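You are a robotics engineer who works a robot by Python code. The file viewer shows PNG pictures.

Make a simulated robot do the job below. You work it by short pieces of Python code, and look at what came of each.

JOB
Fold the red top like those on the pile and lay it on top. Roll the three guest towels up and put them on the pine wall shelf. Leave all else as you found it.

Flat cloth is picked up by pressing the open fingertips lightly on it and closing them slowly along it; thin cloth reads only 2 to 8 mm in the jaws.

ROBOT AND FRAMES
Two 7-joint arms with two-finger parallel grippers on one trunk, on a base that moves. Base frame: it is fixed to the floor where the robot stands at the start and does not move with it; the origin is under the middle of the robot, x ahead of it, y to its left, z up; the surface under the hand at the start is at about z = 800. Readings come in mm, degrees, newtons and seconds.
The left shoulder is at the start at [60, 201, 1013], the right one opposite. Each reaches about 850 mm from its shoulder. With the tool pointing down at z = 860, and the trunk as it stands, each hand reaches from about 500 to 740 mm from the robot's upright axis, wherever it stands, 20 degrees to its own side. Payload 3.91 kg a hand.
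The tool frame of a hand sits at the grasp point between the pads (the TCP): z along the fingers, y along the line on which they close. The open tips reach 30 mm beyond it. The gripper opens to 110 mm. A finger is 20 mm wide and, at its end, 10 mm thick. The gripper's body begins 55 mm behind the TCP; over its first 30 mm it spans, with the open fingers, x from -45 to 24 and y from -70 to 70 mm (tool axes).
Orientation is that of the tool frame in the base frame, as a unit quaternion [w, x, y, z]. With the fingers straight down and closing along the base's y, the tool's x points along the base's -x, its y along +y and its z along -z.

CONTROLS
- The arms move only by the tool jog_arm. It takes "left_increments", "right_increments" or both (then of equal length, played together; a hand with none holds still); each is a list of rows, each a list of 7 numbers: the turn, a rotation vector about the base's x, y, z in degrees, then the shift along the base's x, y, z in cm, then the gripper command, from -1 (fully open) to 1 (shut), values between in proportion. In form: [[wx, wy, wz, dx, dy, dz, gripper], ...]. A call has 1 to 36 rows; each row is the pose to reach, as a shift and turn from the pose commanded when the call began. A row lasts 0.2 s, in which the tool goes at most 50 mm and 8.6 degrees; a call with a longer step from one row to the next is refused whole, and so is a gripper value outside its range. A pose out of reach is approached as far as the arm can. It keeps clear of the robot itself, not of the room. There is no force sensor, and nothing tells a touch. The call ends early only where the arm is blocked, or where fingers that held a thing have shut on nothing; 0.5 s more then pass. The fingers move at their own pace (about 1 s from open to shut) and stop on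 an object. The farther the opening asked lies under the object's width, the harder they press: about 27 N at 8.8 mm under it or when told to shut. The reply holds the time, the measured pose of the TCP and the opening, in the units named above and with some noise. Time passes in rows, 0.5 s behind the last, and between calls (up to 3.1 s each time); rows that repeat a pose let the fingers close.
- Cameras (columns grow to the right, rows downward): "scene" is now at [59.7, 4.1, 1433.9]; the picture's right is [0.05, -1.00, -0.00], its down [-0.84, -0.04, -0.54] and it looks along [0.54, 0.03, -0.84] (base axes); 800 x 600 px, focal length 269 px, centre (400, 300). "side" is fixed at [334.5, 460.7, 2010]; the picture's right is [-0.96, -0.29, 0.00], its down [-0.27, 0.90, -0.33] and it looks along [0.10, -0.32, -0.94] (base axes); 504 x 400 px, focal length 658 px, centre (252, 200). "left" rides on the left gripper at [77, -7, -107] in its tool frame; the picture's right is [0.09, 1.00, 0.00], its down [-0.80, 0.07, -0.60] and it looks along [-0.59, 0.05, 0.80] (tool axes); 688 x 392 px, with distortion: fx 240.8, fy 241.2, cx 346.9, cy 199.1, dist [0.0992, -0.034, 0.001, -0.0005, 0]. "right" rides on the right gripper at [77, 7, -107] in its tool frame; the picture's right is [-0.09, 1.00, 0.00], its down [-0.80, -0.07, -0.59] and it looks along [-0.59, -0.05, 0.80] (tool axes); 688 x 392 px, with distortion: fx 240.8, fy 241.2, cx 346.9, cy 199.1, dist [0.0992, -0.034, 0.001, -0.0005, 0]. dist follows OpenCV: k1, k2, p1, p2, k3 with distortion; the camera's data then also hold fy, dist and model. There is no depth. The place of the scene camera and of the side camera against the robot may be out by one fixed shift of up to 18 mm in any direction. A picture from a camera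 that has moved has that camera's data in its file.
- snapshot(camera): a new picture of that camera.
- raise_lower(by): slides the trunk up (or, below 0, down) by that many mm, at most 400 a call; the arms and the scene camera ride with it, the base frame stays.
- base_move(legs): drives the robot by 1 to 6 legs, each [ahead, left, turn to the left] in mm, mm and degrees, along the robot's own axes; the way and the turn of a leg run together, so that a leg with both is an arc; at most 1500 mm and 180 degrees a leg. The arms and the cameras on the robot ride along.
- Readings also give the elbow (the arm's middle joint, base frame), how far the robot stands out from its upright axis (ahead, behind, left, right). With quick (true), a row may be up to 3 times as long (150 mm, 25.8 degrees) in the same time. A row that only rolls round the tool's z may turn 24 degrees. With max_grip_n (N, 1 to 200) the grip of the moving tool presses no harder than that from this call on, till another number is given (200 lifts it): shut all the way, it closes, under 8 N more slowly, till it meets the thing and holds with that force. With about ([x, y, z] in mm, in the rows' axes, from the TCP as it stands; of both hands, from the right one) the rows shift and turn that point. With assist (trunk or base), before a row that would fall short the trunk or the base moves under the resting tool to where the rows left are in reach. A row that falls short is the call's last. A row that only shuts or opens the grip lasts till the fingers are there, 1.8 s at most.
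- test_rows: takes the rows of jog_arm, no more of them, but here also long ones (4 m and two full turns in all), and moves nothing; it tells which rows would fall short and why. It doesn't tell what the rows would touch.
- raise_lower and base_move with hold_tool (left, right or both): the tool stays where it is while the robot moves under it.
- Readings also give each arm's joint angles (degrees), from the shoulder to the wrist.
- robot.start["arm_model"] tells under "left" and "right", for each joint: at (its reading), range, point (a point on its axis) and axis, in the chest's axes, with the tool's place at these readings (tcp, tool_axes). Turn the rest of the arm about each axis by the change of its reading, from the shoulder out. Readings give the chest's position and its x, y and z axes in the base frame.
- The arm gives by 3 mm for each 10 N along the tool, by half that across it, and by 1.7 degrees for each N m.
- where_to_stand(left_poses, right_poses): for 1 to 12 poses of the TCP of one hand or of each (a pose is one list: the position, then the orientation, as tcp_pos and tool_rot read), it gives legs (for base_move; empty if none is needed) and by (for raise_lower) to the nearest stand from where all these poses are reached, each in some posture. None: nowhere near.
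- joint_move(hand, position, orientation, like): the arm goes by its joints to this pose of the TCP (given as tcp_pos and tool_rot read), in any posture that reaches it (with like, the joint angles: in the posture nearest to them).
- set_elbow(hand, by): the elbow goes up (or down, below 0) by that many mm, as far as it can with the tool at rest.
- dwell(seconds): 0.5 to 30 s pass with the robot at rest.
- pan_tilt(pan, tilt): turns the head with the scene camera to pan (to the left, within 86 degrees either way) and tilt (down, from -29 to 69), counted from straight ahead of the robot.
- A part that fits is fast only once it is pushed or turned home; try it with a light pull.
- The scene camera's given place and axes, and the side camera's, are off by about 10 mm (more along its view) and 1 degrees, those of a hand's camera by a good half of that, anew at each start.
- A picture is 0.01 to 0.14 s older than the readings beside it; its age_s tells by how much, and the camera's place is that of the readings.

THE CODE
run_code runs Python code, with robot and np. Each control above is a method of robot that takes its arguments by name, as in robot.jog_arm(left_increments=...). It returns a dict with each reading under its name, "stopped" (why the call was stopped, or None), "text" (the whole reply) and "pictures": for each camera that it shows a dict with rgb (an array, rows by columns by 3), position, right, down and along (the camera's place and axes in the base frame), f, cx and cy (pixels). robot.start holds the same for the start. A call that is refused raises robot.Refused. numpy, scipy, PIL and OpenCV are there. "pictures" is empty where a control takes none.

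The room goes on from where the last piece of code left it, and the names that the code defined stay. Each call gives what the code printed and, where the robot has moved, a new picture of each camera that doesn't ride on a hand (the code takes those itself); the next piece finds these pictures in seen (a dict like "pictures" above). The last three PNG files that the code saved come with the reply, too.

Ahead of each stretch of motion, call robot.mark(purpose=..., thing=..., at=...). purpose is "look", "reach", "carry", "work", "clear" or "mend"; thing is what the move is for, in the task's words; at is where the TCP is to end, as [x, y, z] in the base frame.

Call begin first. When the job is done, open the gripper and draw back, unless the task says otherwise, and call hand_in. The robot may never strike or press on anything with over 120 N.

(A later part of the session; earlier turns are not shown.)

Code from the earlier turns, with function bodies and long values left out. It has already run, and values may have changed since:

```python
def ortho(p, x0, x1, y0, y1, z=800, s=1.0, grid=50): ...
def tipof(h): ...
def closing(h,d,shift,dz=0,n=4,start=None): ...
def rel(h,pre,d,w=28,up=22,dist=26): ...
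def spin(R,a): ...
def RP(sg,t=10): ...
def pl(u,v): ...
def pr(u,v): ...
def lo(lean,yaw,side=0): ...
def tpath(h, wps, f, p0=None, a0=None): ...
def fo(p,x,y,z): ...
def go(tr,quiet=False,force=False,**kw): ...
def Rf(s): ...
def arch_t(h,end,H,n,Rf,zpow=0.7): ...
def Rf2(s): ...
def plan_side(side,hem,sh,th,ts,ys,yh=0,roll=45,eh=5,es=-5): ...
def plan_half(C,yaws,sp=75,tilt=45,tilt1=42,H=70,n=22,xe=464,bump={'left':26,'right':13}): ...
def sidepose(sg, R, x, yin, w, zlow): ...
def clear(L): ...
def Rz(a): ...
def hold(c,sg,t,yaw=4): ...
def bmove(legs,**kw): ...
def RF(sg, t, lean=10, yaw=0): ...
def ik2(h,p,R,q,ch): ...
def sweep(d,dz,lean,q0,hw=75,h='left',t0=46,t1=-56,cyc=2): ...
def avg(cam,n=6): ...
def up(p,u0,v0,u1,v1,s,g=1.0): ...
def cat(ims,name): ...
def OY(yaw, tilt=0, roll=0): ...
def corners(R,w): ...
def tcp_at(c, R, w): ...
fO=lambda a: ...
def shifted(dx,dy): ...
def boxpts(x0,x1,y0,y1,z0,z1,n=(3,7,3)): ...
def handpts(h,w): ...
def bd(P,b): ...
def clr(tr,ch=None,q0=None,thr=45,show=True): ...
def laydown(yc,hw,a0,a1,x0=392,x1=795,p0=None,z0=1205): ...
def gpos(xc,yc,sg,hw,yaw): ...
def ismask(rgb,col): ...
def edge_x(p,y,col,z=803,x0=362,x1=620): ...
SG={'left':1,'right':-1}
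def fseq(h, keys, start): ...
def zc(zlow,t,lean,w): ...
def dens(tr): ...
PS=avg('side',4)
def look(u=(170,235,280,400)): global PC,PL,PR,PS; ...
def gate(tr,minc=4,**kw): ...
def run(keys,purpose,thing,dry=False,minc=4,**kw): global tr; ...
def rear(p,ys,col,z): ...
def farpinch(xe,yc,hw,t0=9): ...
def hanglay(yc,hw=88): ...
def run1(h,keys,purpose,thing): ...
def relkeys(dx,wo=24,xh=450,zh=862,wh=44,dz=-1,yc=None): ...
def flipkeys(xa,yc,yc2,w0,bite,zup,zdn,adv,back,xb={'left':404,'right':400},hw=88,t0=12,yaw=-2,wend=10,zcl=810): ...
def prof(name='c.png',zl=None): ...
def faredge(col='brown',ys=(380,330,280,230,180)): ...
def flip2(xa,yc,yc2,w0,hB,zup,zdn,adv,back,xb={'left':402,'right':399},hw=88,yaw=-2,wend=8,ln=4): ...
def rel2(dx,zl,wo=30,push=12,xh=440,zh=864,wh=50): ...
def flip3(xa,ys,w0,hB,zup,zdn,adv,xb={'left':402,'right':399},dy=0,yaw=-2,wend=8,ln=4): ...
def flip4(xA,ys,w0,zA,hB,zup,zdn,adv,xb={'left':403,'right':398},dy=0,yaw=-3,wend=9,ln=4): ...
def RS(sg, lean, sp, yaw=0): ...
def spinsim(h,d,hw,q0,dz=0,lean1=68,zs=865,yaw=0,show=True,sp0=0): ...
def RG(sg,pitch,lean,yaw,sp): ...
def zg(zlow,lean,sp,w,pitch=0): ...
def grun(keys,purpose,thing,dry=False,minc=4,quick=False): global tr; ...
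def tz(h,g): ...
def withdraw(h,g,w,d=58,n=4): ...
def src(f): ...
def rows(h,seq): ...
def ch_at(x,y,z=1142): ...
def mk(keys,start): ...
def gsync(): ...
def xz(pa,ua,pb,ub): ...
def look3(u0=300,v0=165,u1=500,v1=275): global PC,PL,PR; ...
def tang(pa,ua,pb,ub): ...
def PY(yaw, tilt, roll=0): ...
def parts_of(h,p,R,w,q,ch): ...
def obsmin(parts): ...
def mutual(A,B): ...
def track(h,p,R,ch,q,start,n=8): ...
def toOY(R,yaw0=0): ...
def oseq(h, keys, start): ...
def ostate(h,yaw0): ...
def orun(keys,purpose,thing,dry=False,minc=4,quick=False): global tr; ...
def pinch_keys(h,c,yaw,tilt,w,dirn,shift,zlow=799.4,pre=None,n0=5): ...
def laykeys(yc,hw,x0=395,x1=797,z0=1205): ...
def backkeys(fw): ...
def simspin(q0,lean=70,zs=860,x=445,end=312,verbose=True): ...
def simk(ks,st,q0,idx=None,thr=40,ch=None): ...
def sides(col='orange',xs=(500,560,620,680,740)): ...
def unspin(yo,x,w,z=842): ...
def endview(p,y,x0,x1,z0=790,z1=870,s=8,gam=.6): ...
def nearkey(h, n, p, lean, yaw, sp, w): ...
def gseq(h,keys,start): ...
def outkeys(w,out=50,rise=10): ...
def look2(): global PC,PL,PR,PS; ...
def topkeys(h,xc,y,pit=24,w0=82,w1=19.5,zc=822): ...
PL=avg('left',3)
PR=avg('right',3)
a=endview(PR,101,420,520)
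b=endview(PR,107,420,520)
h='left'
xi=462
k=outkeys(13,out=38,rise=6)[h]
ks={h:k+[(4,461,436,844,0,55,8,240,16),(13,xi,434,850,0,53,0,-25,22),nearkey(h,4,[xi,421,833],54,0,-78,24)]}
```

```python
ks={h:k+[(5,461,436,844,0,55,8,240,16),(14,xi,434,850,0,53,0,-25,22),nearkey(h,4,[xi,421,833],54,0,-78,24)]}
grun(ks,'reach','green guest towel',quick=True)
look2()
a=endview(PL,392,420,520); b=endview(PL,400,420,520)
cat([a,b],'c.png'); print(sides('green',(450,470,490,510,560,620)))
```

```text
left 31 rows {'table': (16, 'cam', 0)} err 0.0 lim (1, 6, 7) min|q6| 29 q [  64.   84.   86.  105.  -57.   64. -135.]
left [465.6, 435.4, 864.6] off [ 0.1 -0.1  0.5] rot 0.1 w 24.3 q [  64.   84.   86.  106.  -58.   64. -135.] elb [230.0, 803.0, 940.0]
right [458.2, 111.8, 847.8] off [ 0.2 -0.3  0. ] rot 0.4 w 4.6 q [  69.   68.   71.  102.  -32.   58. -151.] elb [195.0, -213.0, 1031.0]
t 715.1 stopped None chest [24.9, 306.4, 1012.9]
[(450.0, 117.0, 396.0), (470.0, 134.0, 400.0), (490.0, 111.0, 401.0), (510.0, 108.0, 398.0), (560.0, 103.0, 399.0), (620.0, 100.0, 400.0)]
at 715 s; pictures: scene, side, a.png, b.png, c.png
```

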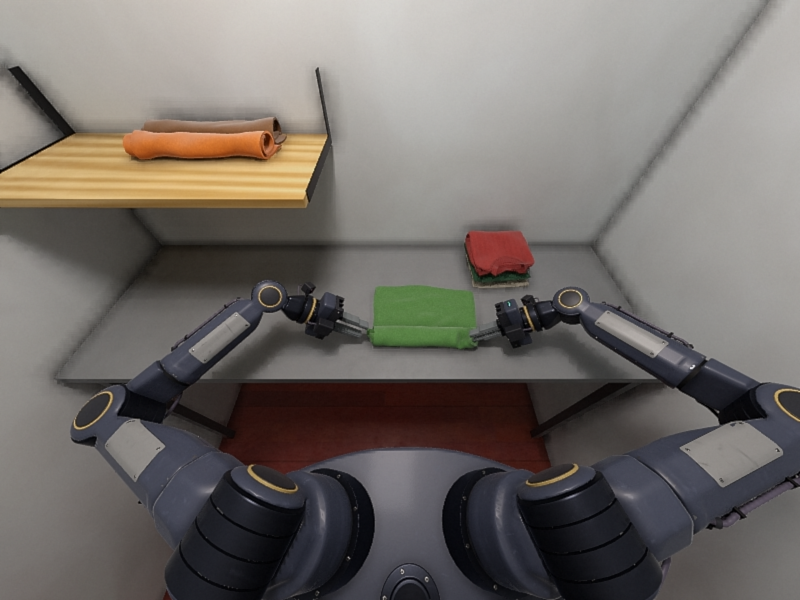

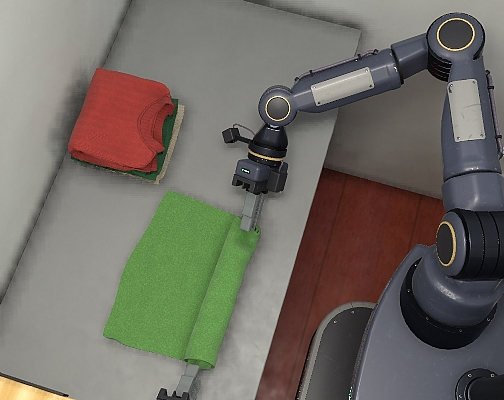

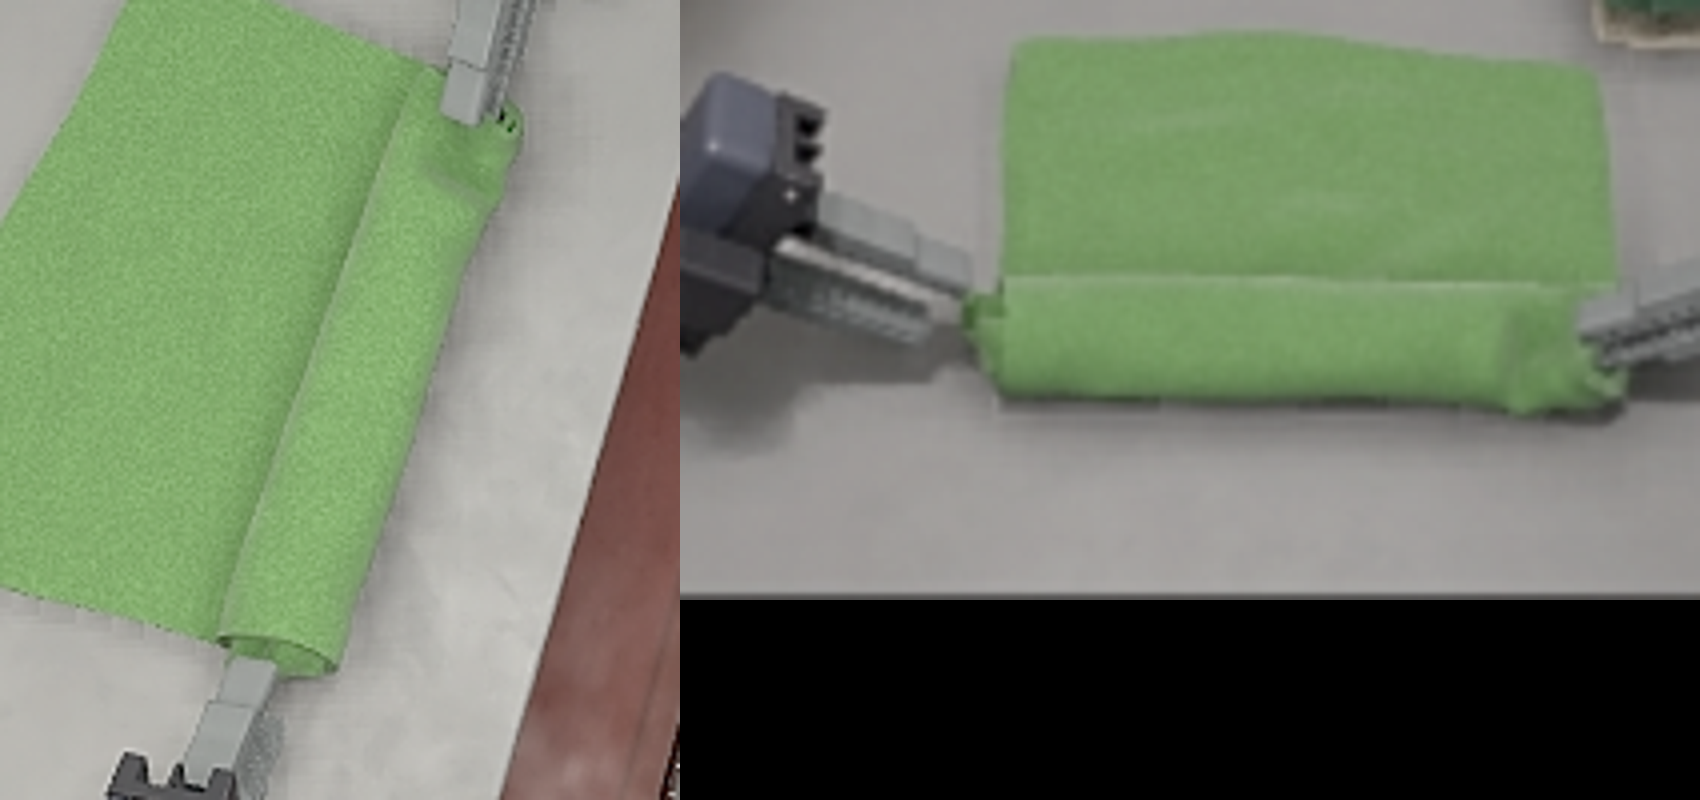

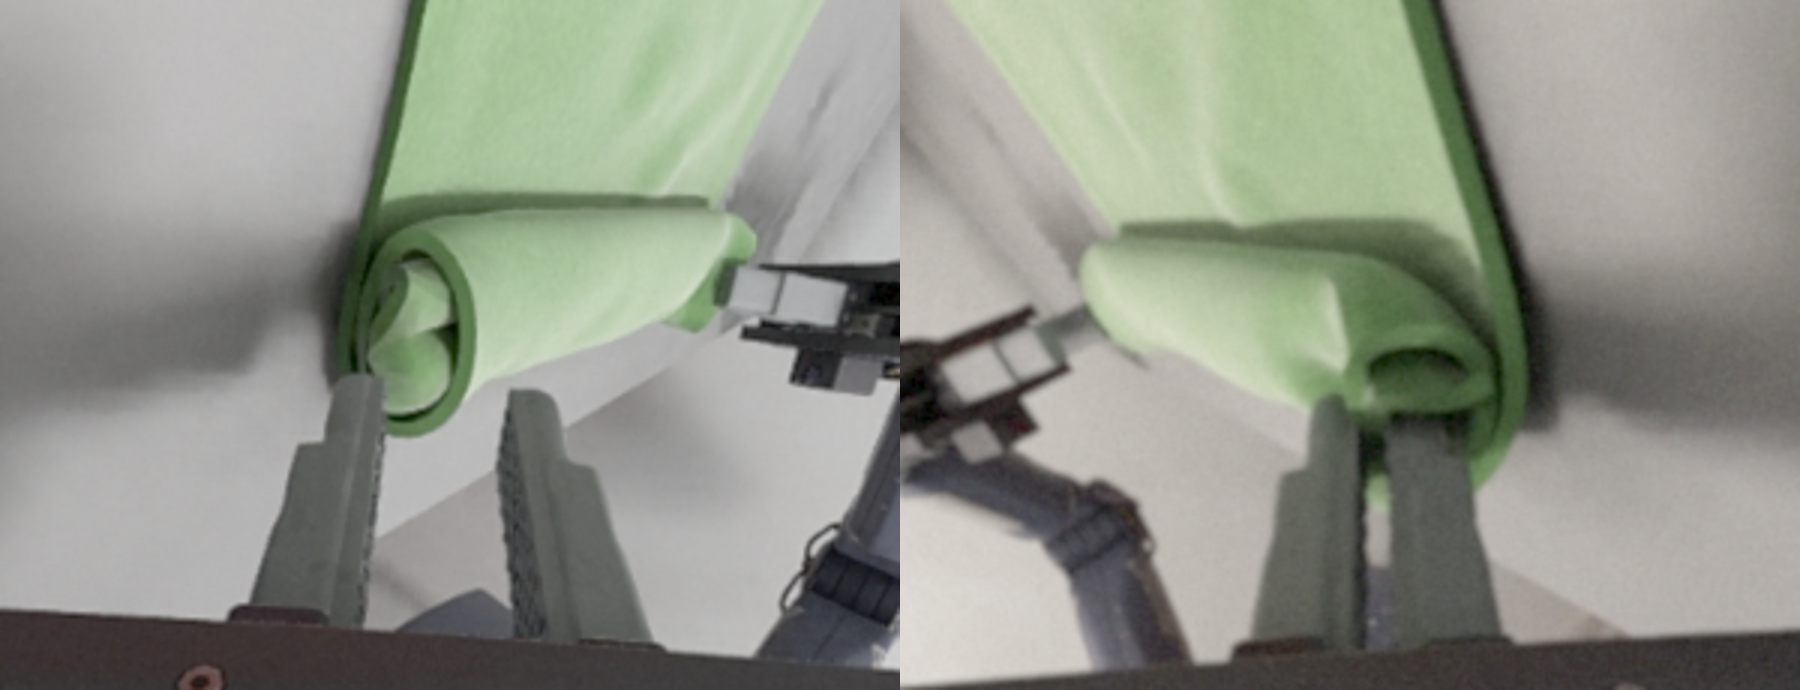

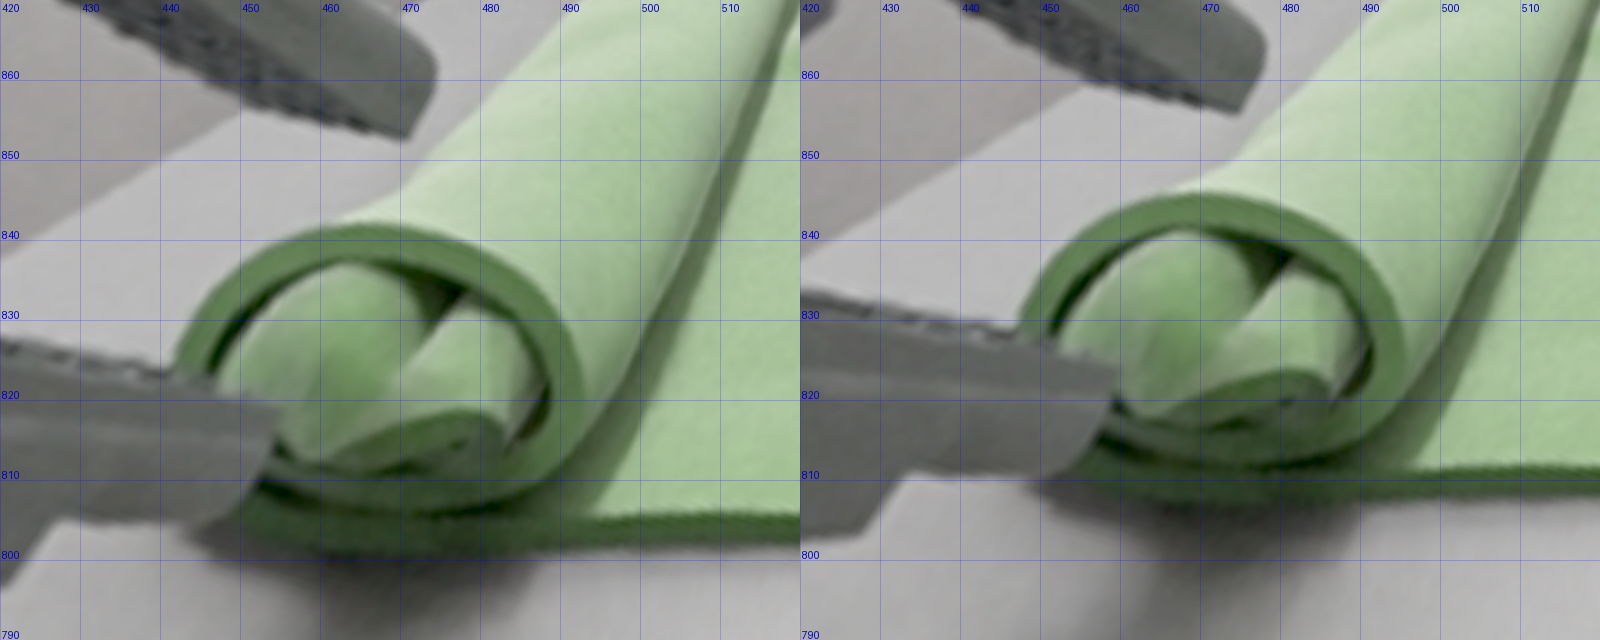

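```python
h='left'
ks={h:[nearkey(h,2,[466,404,836],60,0,-80,24), nearkey(h,2,[466,394,829.5],62,0,-80,24), nearkey(h,3,[465,369,826],62,0,-78,24),(3,467,364,831,0,58,0,-68,14),(2,467,364,831,0,58,0,-68,0)]}
grun(ks,'reach','green guest towel',dry=True)
grun(ks,'reach','green guest towel')
look2(); print(sides('green',(450,470,500,560,620)))
```

```text
left 12 rows {'table': (13, 'body', 8)} err 0.0 lim (26, 4, 2) min|q6| 56 q [  60.   88.   81.  106.  -59.   56. -124.]
[array([10.7,  5. ])]
left 12 rows {'table': (13, 'body', 8)} err 0.0 lim (26, 4, 2) min|q6| 56 q [  60.   88.   81.  106.  -59.   56. -124.]
left [466.3, 388.5, 847.4] off [-0.7 -0.9  0.5] rot 0.3 w 2.7 q [  60.   87.   81.  106.  -59.   56. -123.] elb [251.0, 788.0, 927.0]
right [458.2, 111.7, 847.8] off [ 0.2 -0.4  0. ] rot 0.4 w 4.6 q [  69.   68.   71.  102.  -32.   58. -151.] elb [195.0, -213.0, 1031.0]
t 718.4 stopped None chest [24.9, 306.3, 1012.1]
[(450.0, 117.0, 376.0), (470.0, 132.0, 356.0), (500.0, 109.0, 386.0), (560.0, 103.0, 395.0), (620.0, 100.0, 398.0)]
at 718 s; pictures: scene, side, a.png, b.png
```

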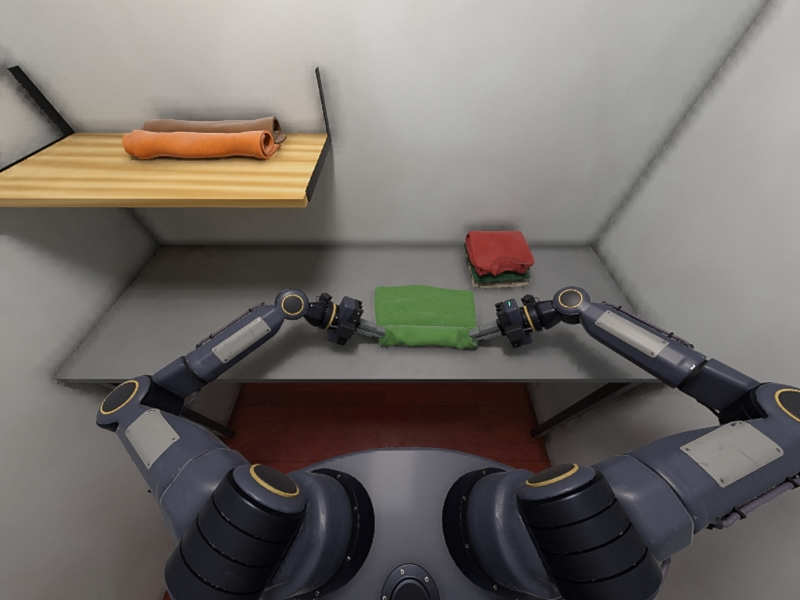

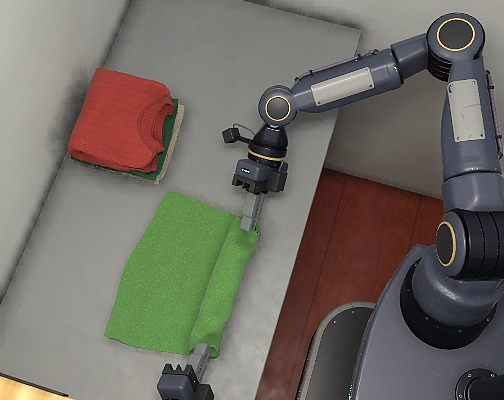

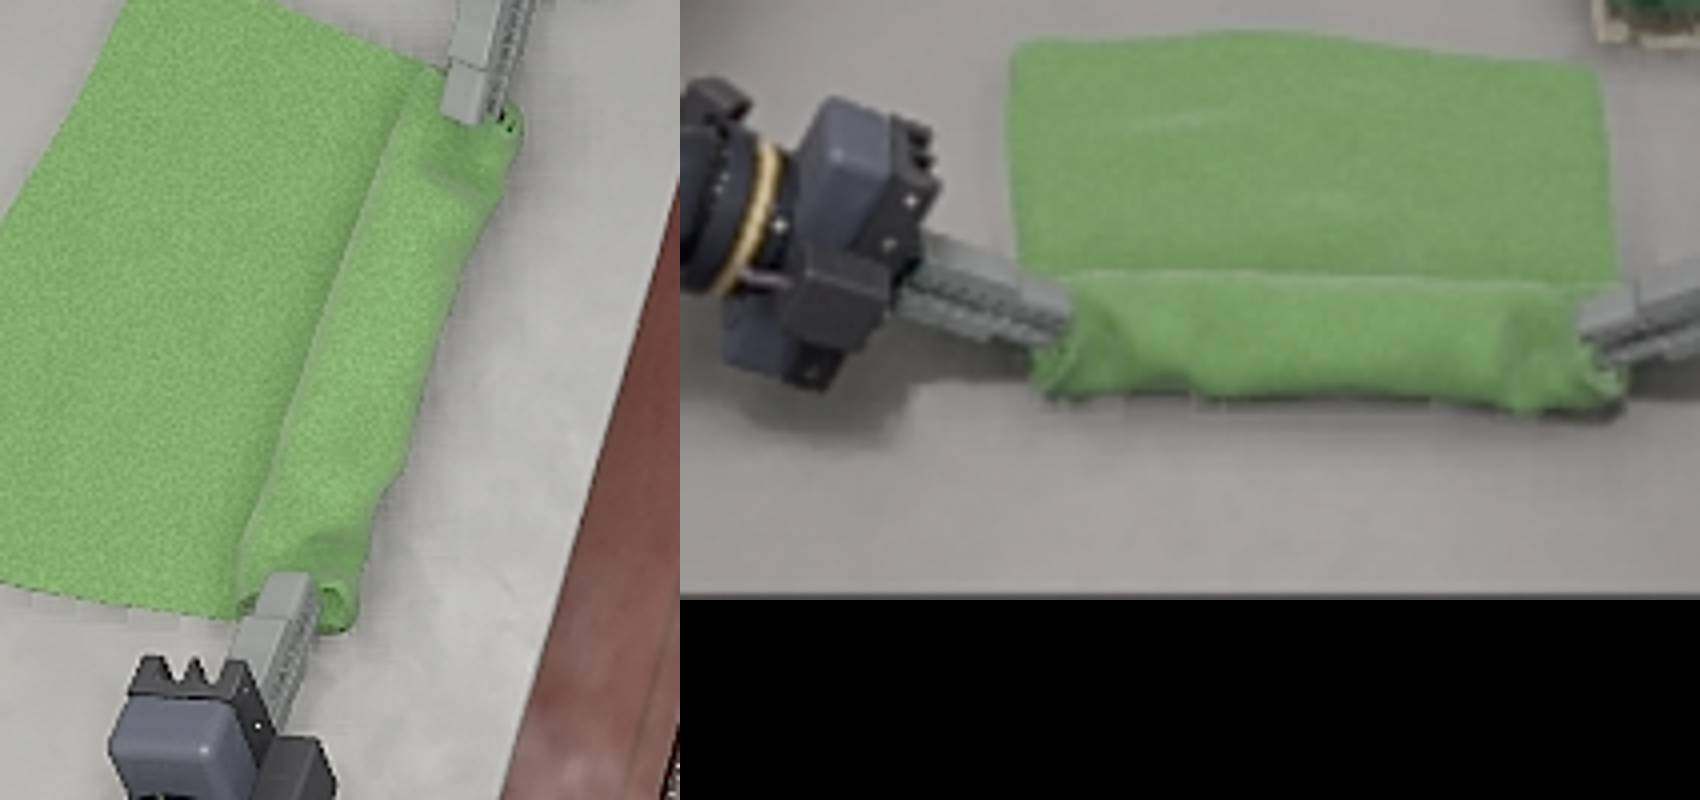

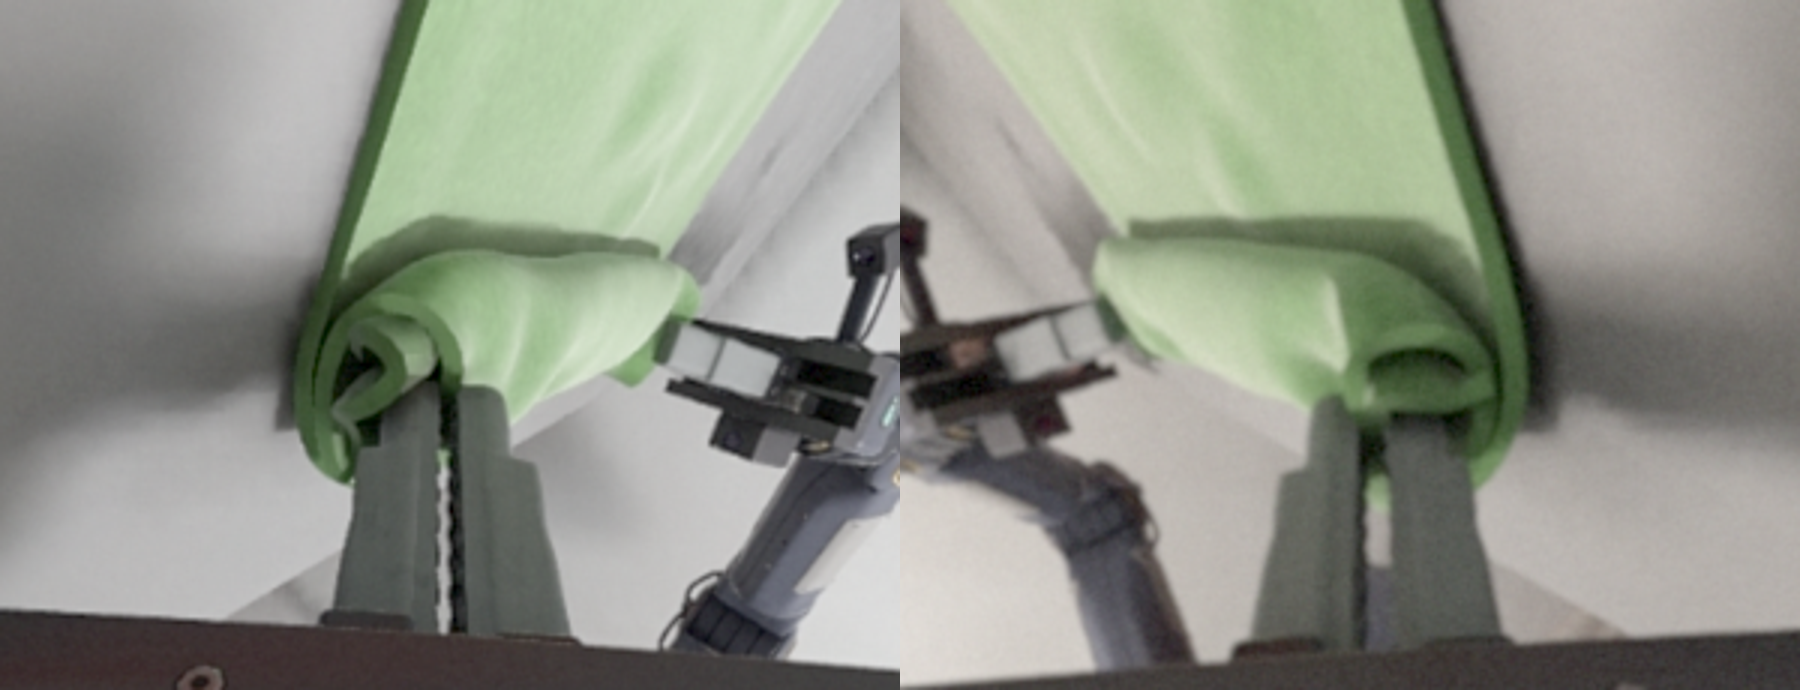

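```python
Y={'left':383,'right':122}; X={'left':466,'right':460}
ks={h:[(4,X[h],Y[h],848,0,62,0,-30,0),(7,X[h],Y[h],858,0,68,0,70,0)] for h in SG}
grun(ks,'work','green guest towel',quick=True)
look2(); print(sides('green',(450,470,500,560,600))); print(faredge('green'))
```

```text
left 11 rows {'table': (13, 'cam', 4)} err 0.0 lim (31, 0, 2) min|q6| 45 q [ 58.  68.  62. 104. -13.  45. -23.]
right 11 rows {'table': (12, 'cam', 4)} err 0.0 lim (26, 0, 7) min|q6| 58 q [ 59.  52.  43.  97.  13.  62. -50.]
mutual (266, 'fing', 'fing', 0)
left [465.6, 409.9, 869.8] off [-0.4 -0.9  0.6] rot 0.1 w 2.3 q [ 58.  68.  63. 105. -14.  44. -23.] elb [245.0, 803.0, 1041.0]
right [460.1, 93.9, 869.6] off [ 0.1 -0.3  0.4] rot 0.3 w 4.6 q [ 59.  51.  43.  97.  13.  62. -51.] elb [221.0, -179.0, 1133.0]
t 721.2 stopped None chest [25.0, 306.3, 1012.1]
[(450.0, 100.0, 390.0), (470.0, 102.0, 377.0), (500.0, 100.0, 382.0), (560.0, 100.0, 380.0), (600.0, 220.0, 374.0)]
[np.float64(568.0), np.float64(607.0), np.float64(606.0), np.float64(602.0), np.float64(586.0)]
at 721 s; pictures: scene, side, a.png, b.png
```

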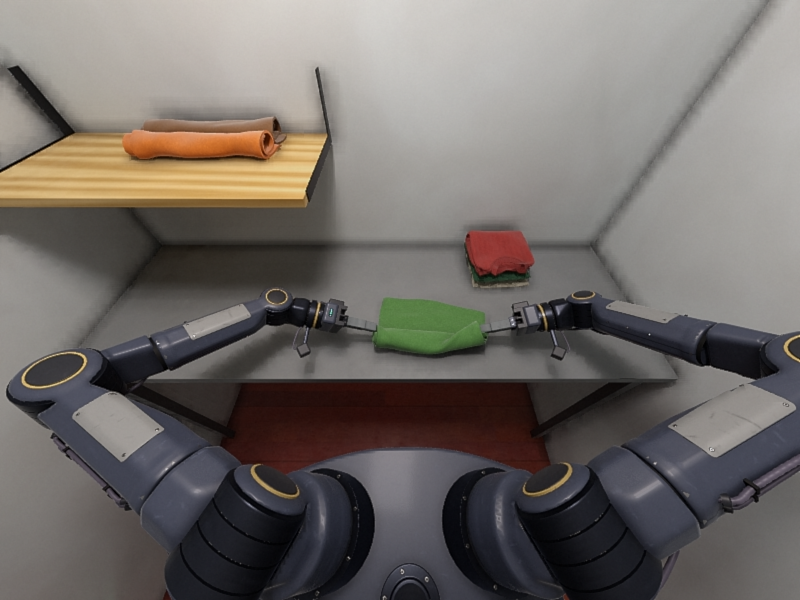

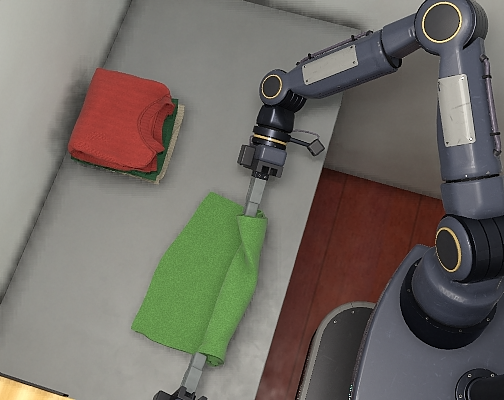

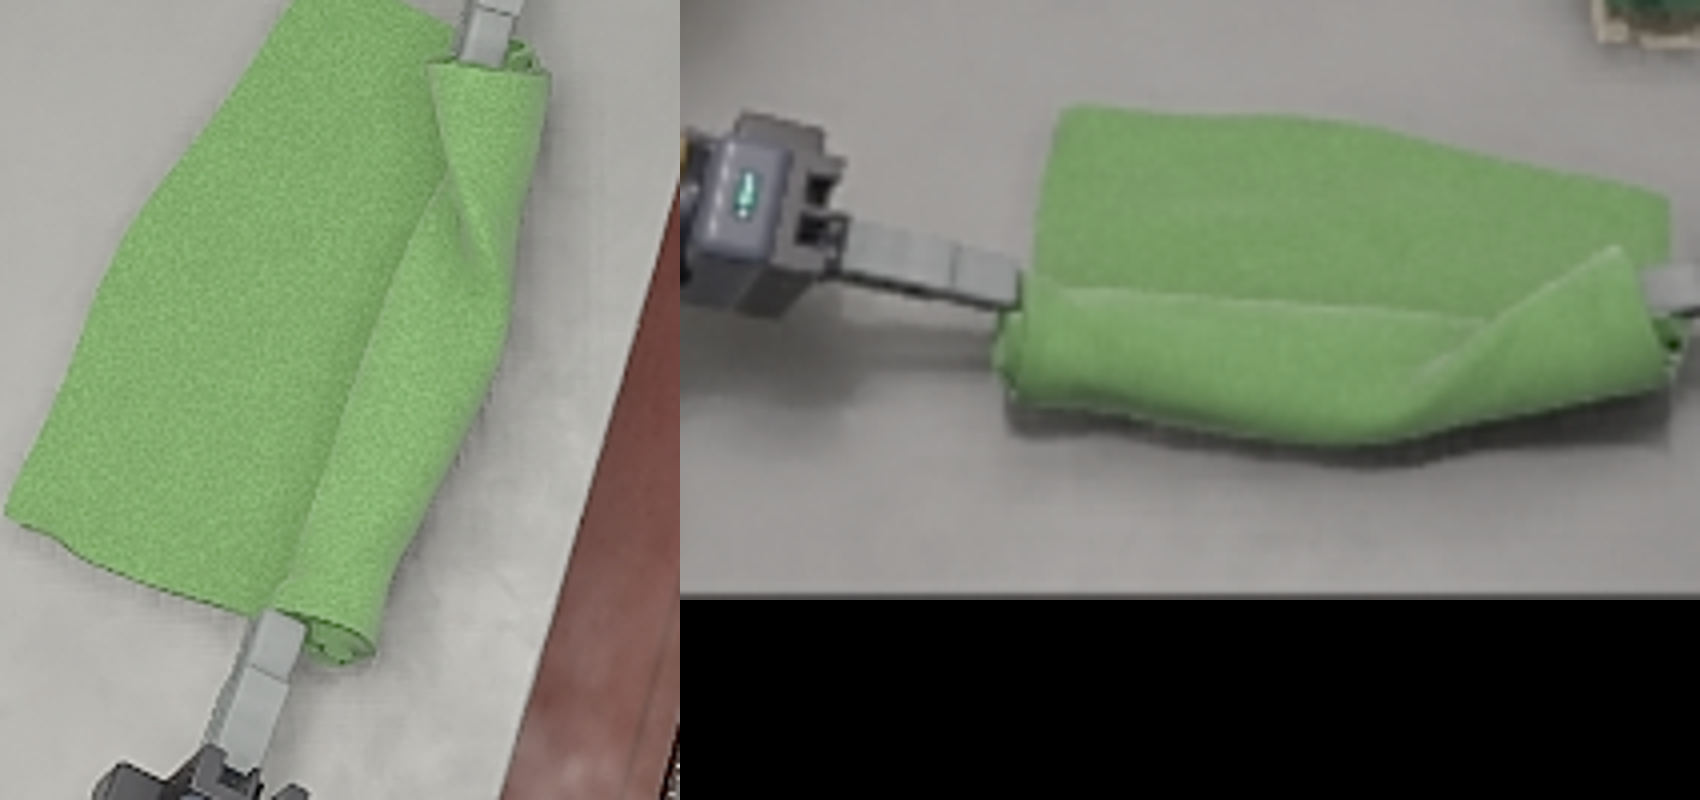

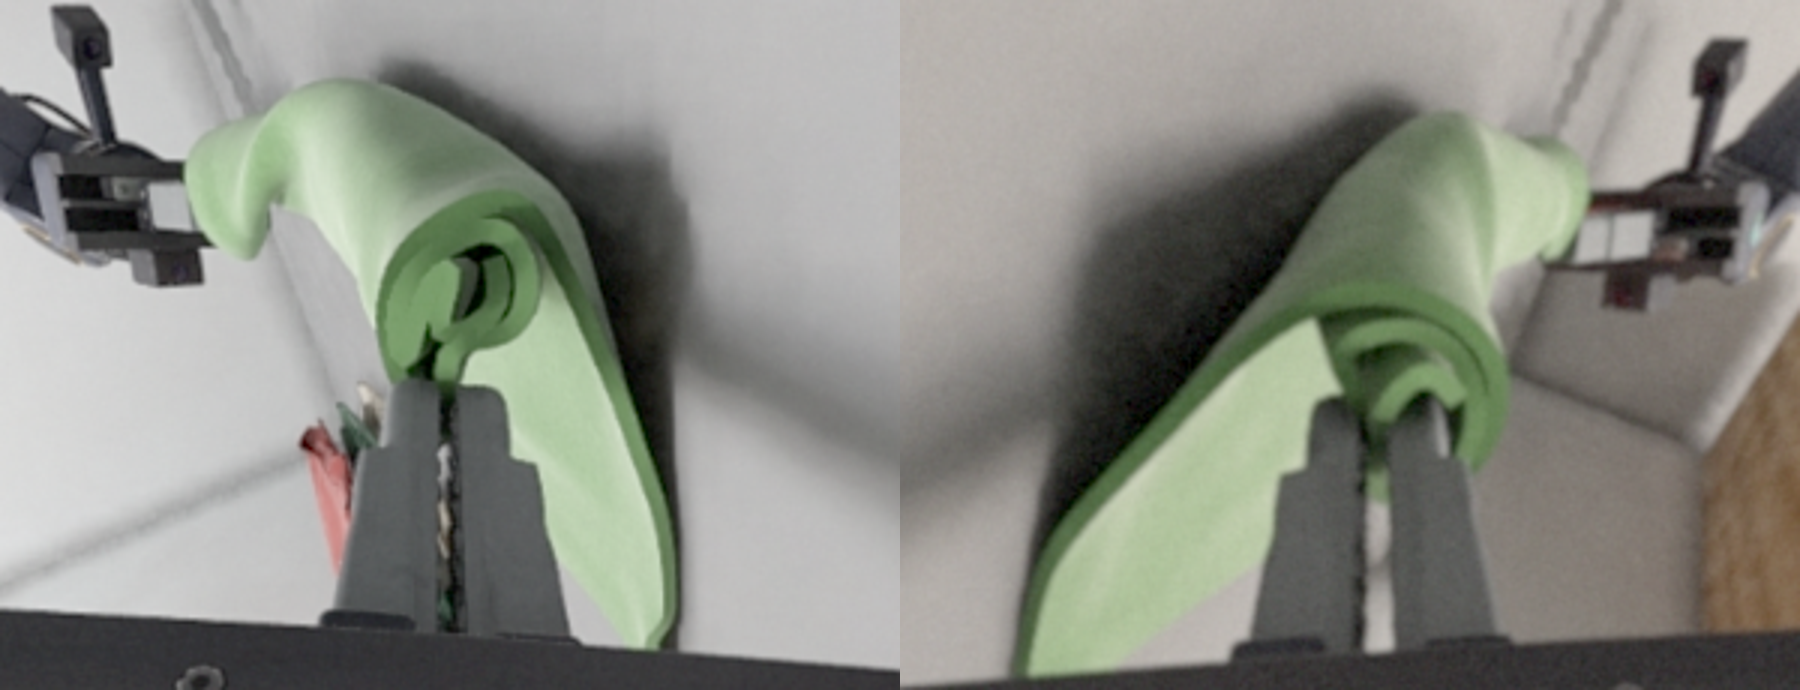

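```python
a=endview(PL,385,400,510,790,880); b=endview(PR,112,400,510,790,880)
cat([a,b],'c.png')
```

```text
at 721 s; pictures: c.png
```

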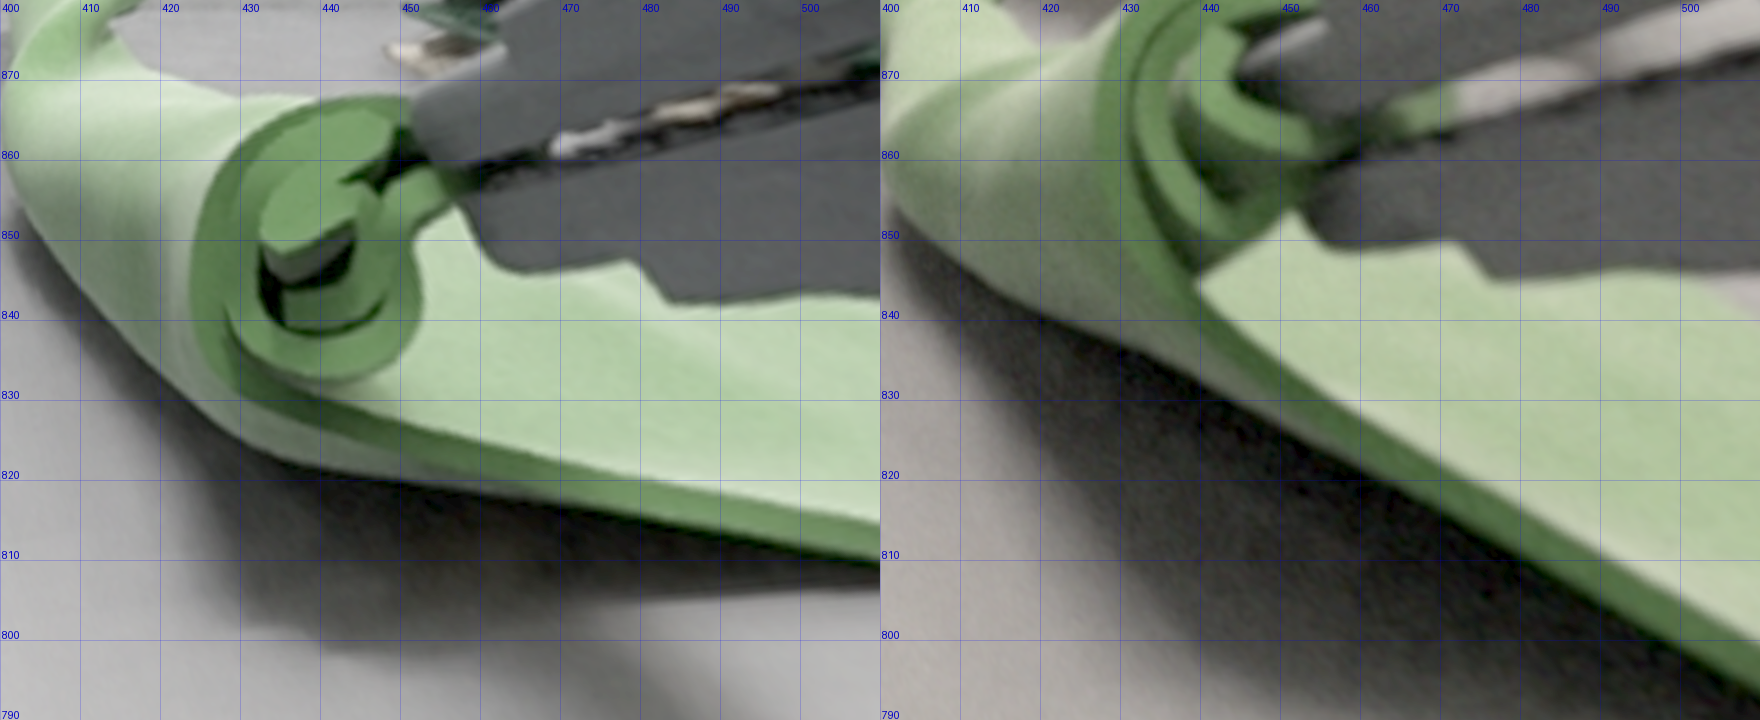

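```python
h='left'
ks={h:[(3,478,384,834,0,56,0,62,0),(2,478,385,834,0,56,0,62,16),(2,474,406,840,0,57,0,50,34),(4,455,408,840,0,60,0,-8,62)]}
grun(ks,'mend','green guest towel',quick=True)
look2(); print(sides('green',(430,450,470,500,560,600))); print(faredge('green'))
a=endview(PL,385,400,510,790,880); b=ortho(PS,380,640,60,460,z=825,s=2.4,grid=20)
cat([a,b],'c.png')
```

```text
left 11 rows {'table': (12, 'cam', 10)} err 0.0 lim (42, 10, 2) min|q6| 42 q [ 65.  76.  75. 106. -40.  52. -80.]
left [455.1, 433.3, 854.8] off [ 0.1 -0.7 -0.2] rot 0.4 w 62.3 q [ 65.  76.  75. 107. -41.  52. -80.] elb [220.0, 816.0, 986.0]
right [460.2, 93.8, 869.2] off [ 0.2 -0.4 -0. ] rot 0.2 w 4.6 q [ 59.  51.  43.  97.  13.  62. -51.] elb [221.0, -179.0, 1132.0]
t 724.0 stopped None chest [24.9, 306.4, 1011.5]
[(430.0, 100.0, 381.0), (450.0, 100.0, 390.0), (470.0, 102.0, 389.0), (500.0, 100.0, 380.0), (560.0, 100.0, 376.0), (600.0, 231.0, 370.0)]
[np.float64(512.0), np.float64(607.0), np.float64(604.0), np.float64(599.0), np.float64(584.0)]
at 724 s; pictures: scene, side, a.png, b.png, c.png
```

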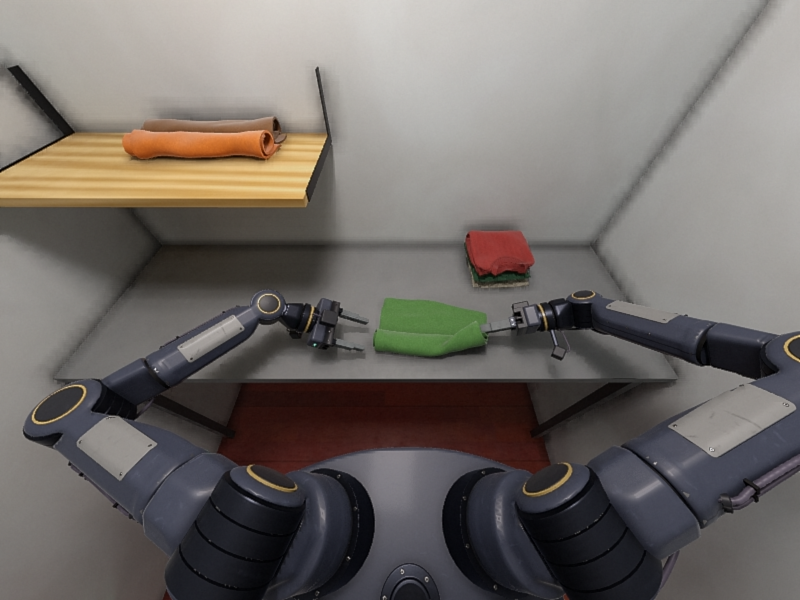

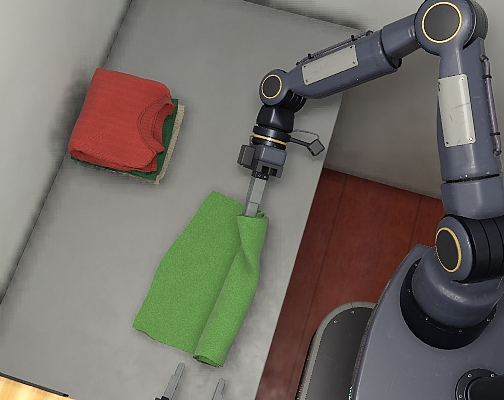

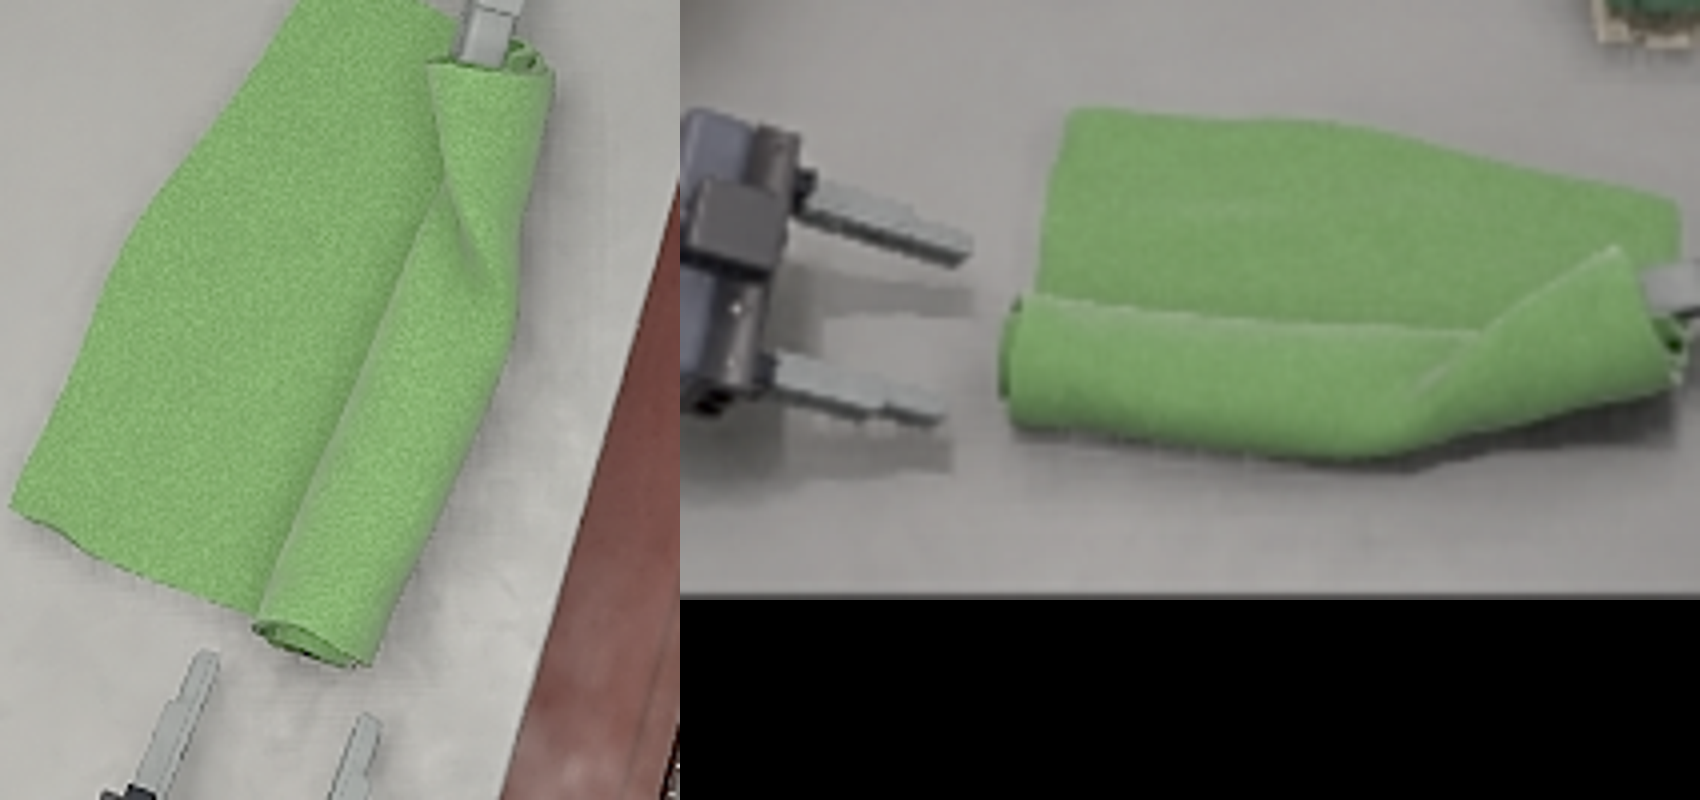

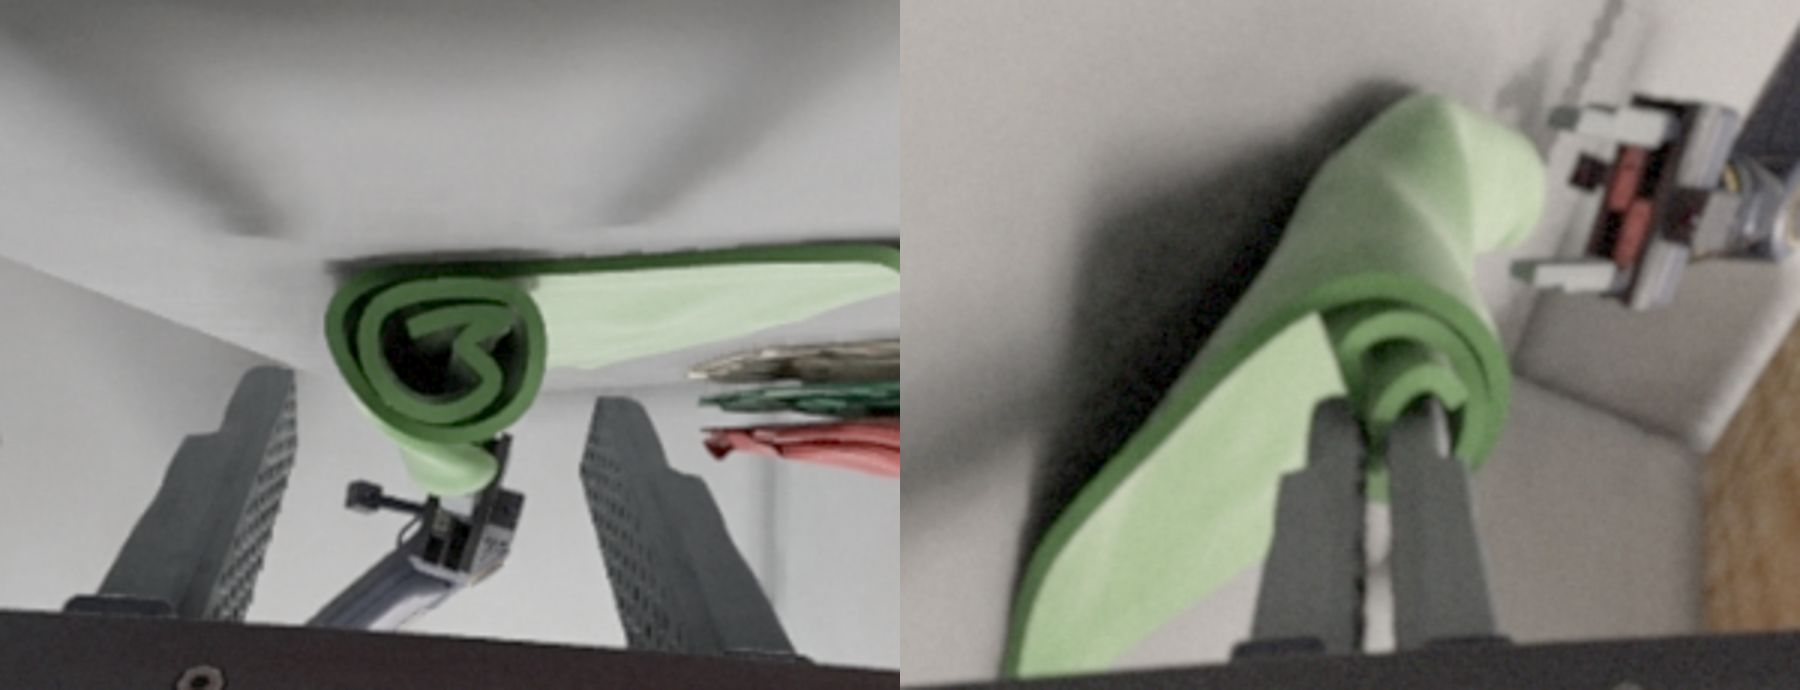

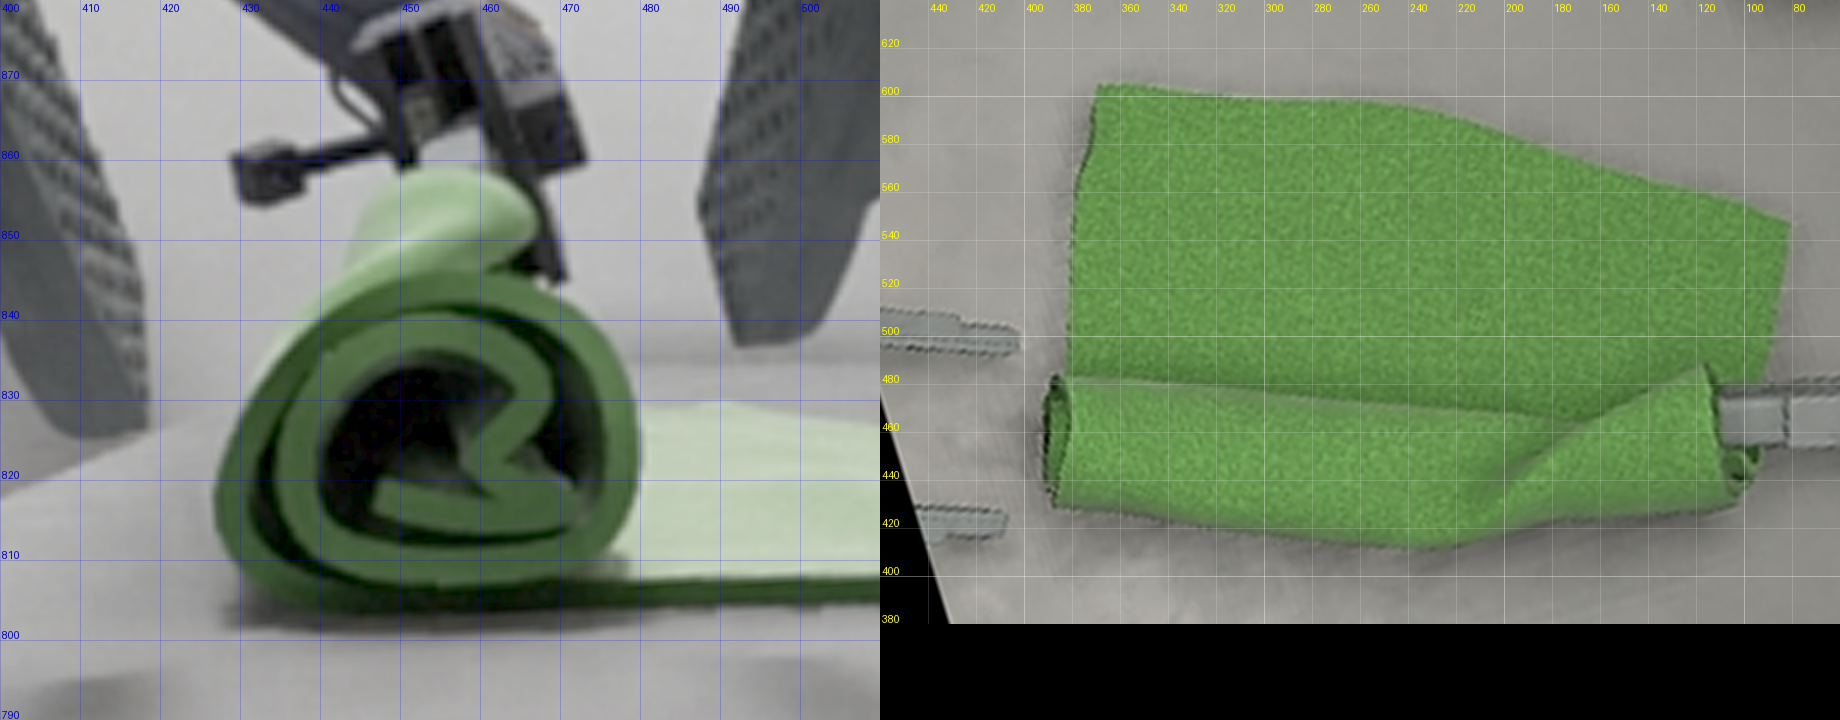

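```python
h='left'
ks={h:[(2,453,384,829,0,60,0,-18,64),(3,451,354,824,0,61,0,-22,64),(4,452,354,826,0,61,0,-22,16),(2,452,354,827,0,61,0,-22,0)]}
grun(ks,'reach','green guest towel')
look2(); print(sides('green',(430,450,470,500,560,600)))
```

```text
left 11 rows {'table': (-8, 'cam', 4)} err 0.0 lim (37, 10, 2) min|q6| 46 q [ 60.  81.  73. 109. -48.  46. -86.]
Traceback (most recent call last):
  File "code255", line 3, in <module>
    grun(ks,'reach','green guest towel')
    ~~~~^^^^^^^^^^^^^^^^^^^^^^^^^^^^^^^^
  File "code141", line 20, in grun
    gate(tr,minc)
    ~~~~^^^^^^^^^
  File "code113", line 11, in gate
    if (v and min(v)<minc) or max(e)>4: raise RuntimeError('clearance or reach too small; not run')
                                        ^^^^^^^^^^^^^^^^^^^^^^^^^^^^^^^^^^^^^^^^^^^^^^^^^^^^^^^^^^^
RuntimeError: clearance or reach too small; not run
at 724 s; pictures: none, as the robot has not moved
```

```python
h='left'
ks={h:[(2,453,384,829,0,55,0,-18,64),(3,451,354,822,0,54,0,-22,64),(4,452,354,824,0,54,0,-22,16),(2,452,354,825,0,54,0,-22,0)]}
grun(ks,'reach','green guest towel',minc=7)
look2(); print(sides('green',(430,450,470,500,560,600)))
```

```text
left 11 rows {'table': (9, 'cam', 4)} err 0.0 lim (42, 3, 4) min|q6| 44 q [ 56.  75.  71. 110. -51.  45. -80.]
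left [451.5, 378.0, 843.0] off [-0.5 -0.3  0.4] rot 0.1 w 14.1 q [ 56.  75.  71. 110. -50.  44. -80.] elb [265.0, 792.0, 1004.0]
right [460.1, 93.8, 869.5] off [ 0.1 -0.4  0.3] rot 0.2 w 4.6 q [ 59.  51.  43.  97.  13.  62. -51.] elb [221.0, -179.0, 1132.0]
t 732.9 stopped None chest [24.9, 306.2, 1011.5]
[(430.0, 101.0, 318.0), (450.0, 100.0, 380.0), (470.0, 102.0, 345.0), (500.0, 100.0, 380.0), (560.0, 100.0, 376.0), (600.0, 231.0, 370.0)]
at 733 s; pictures: scene, side, a.png, b.png
```

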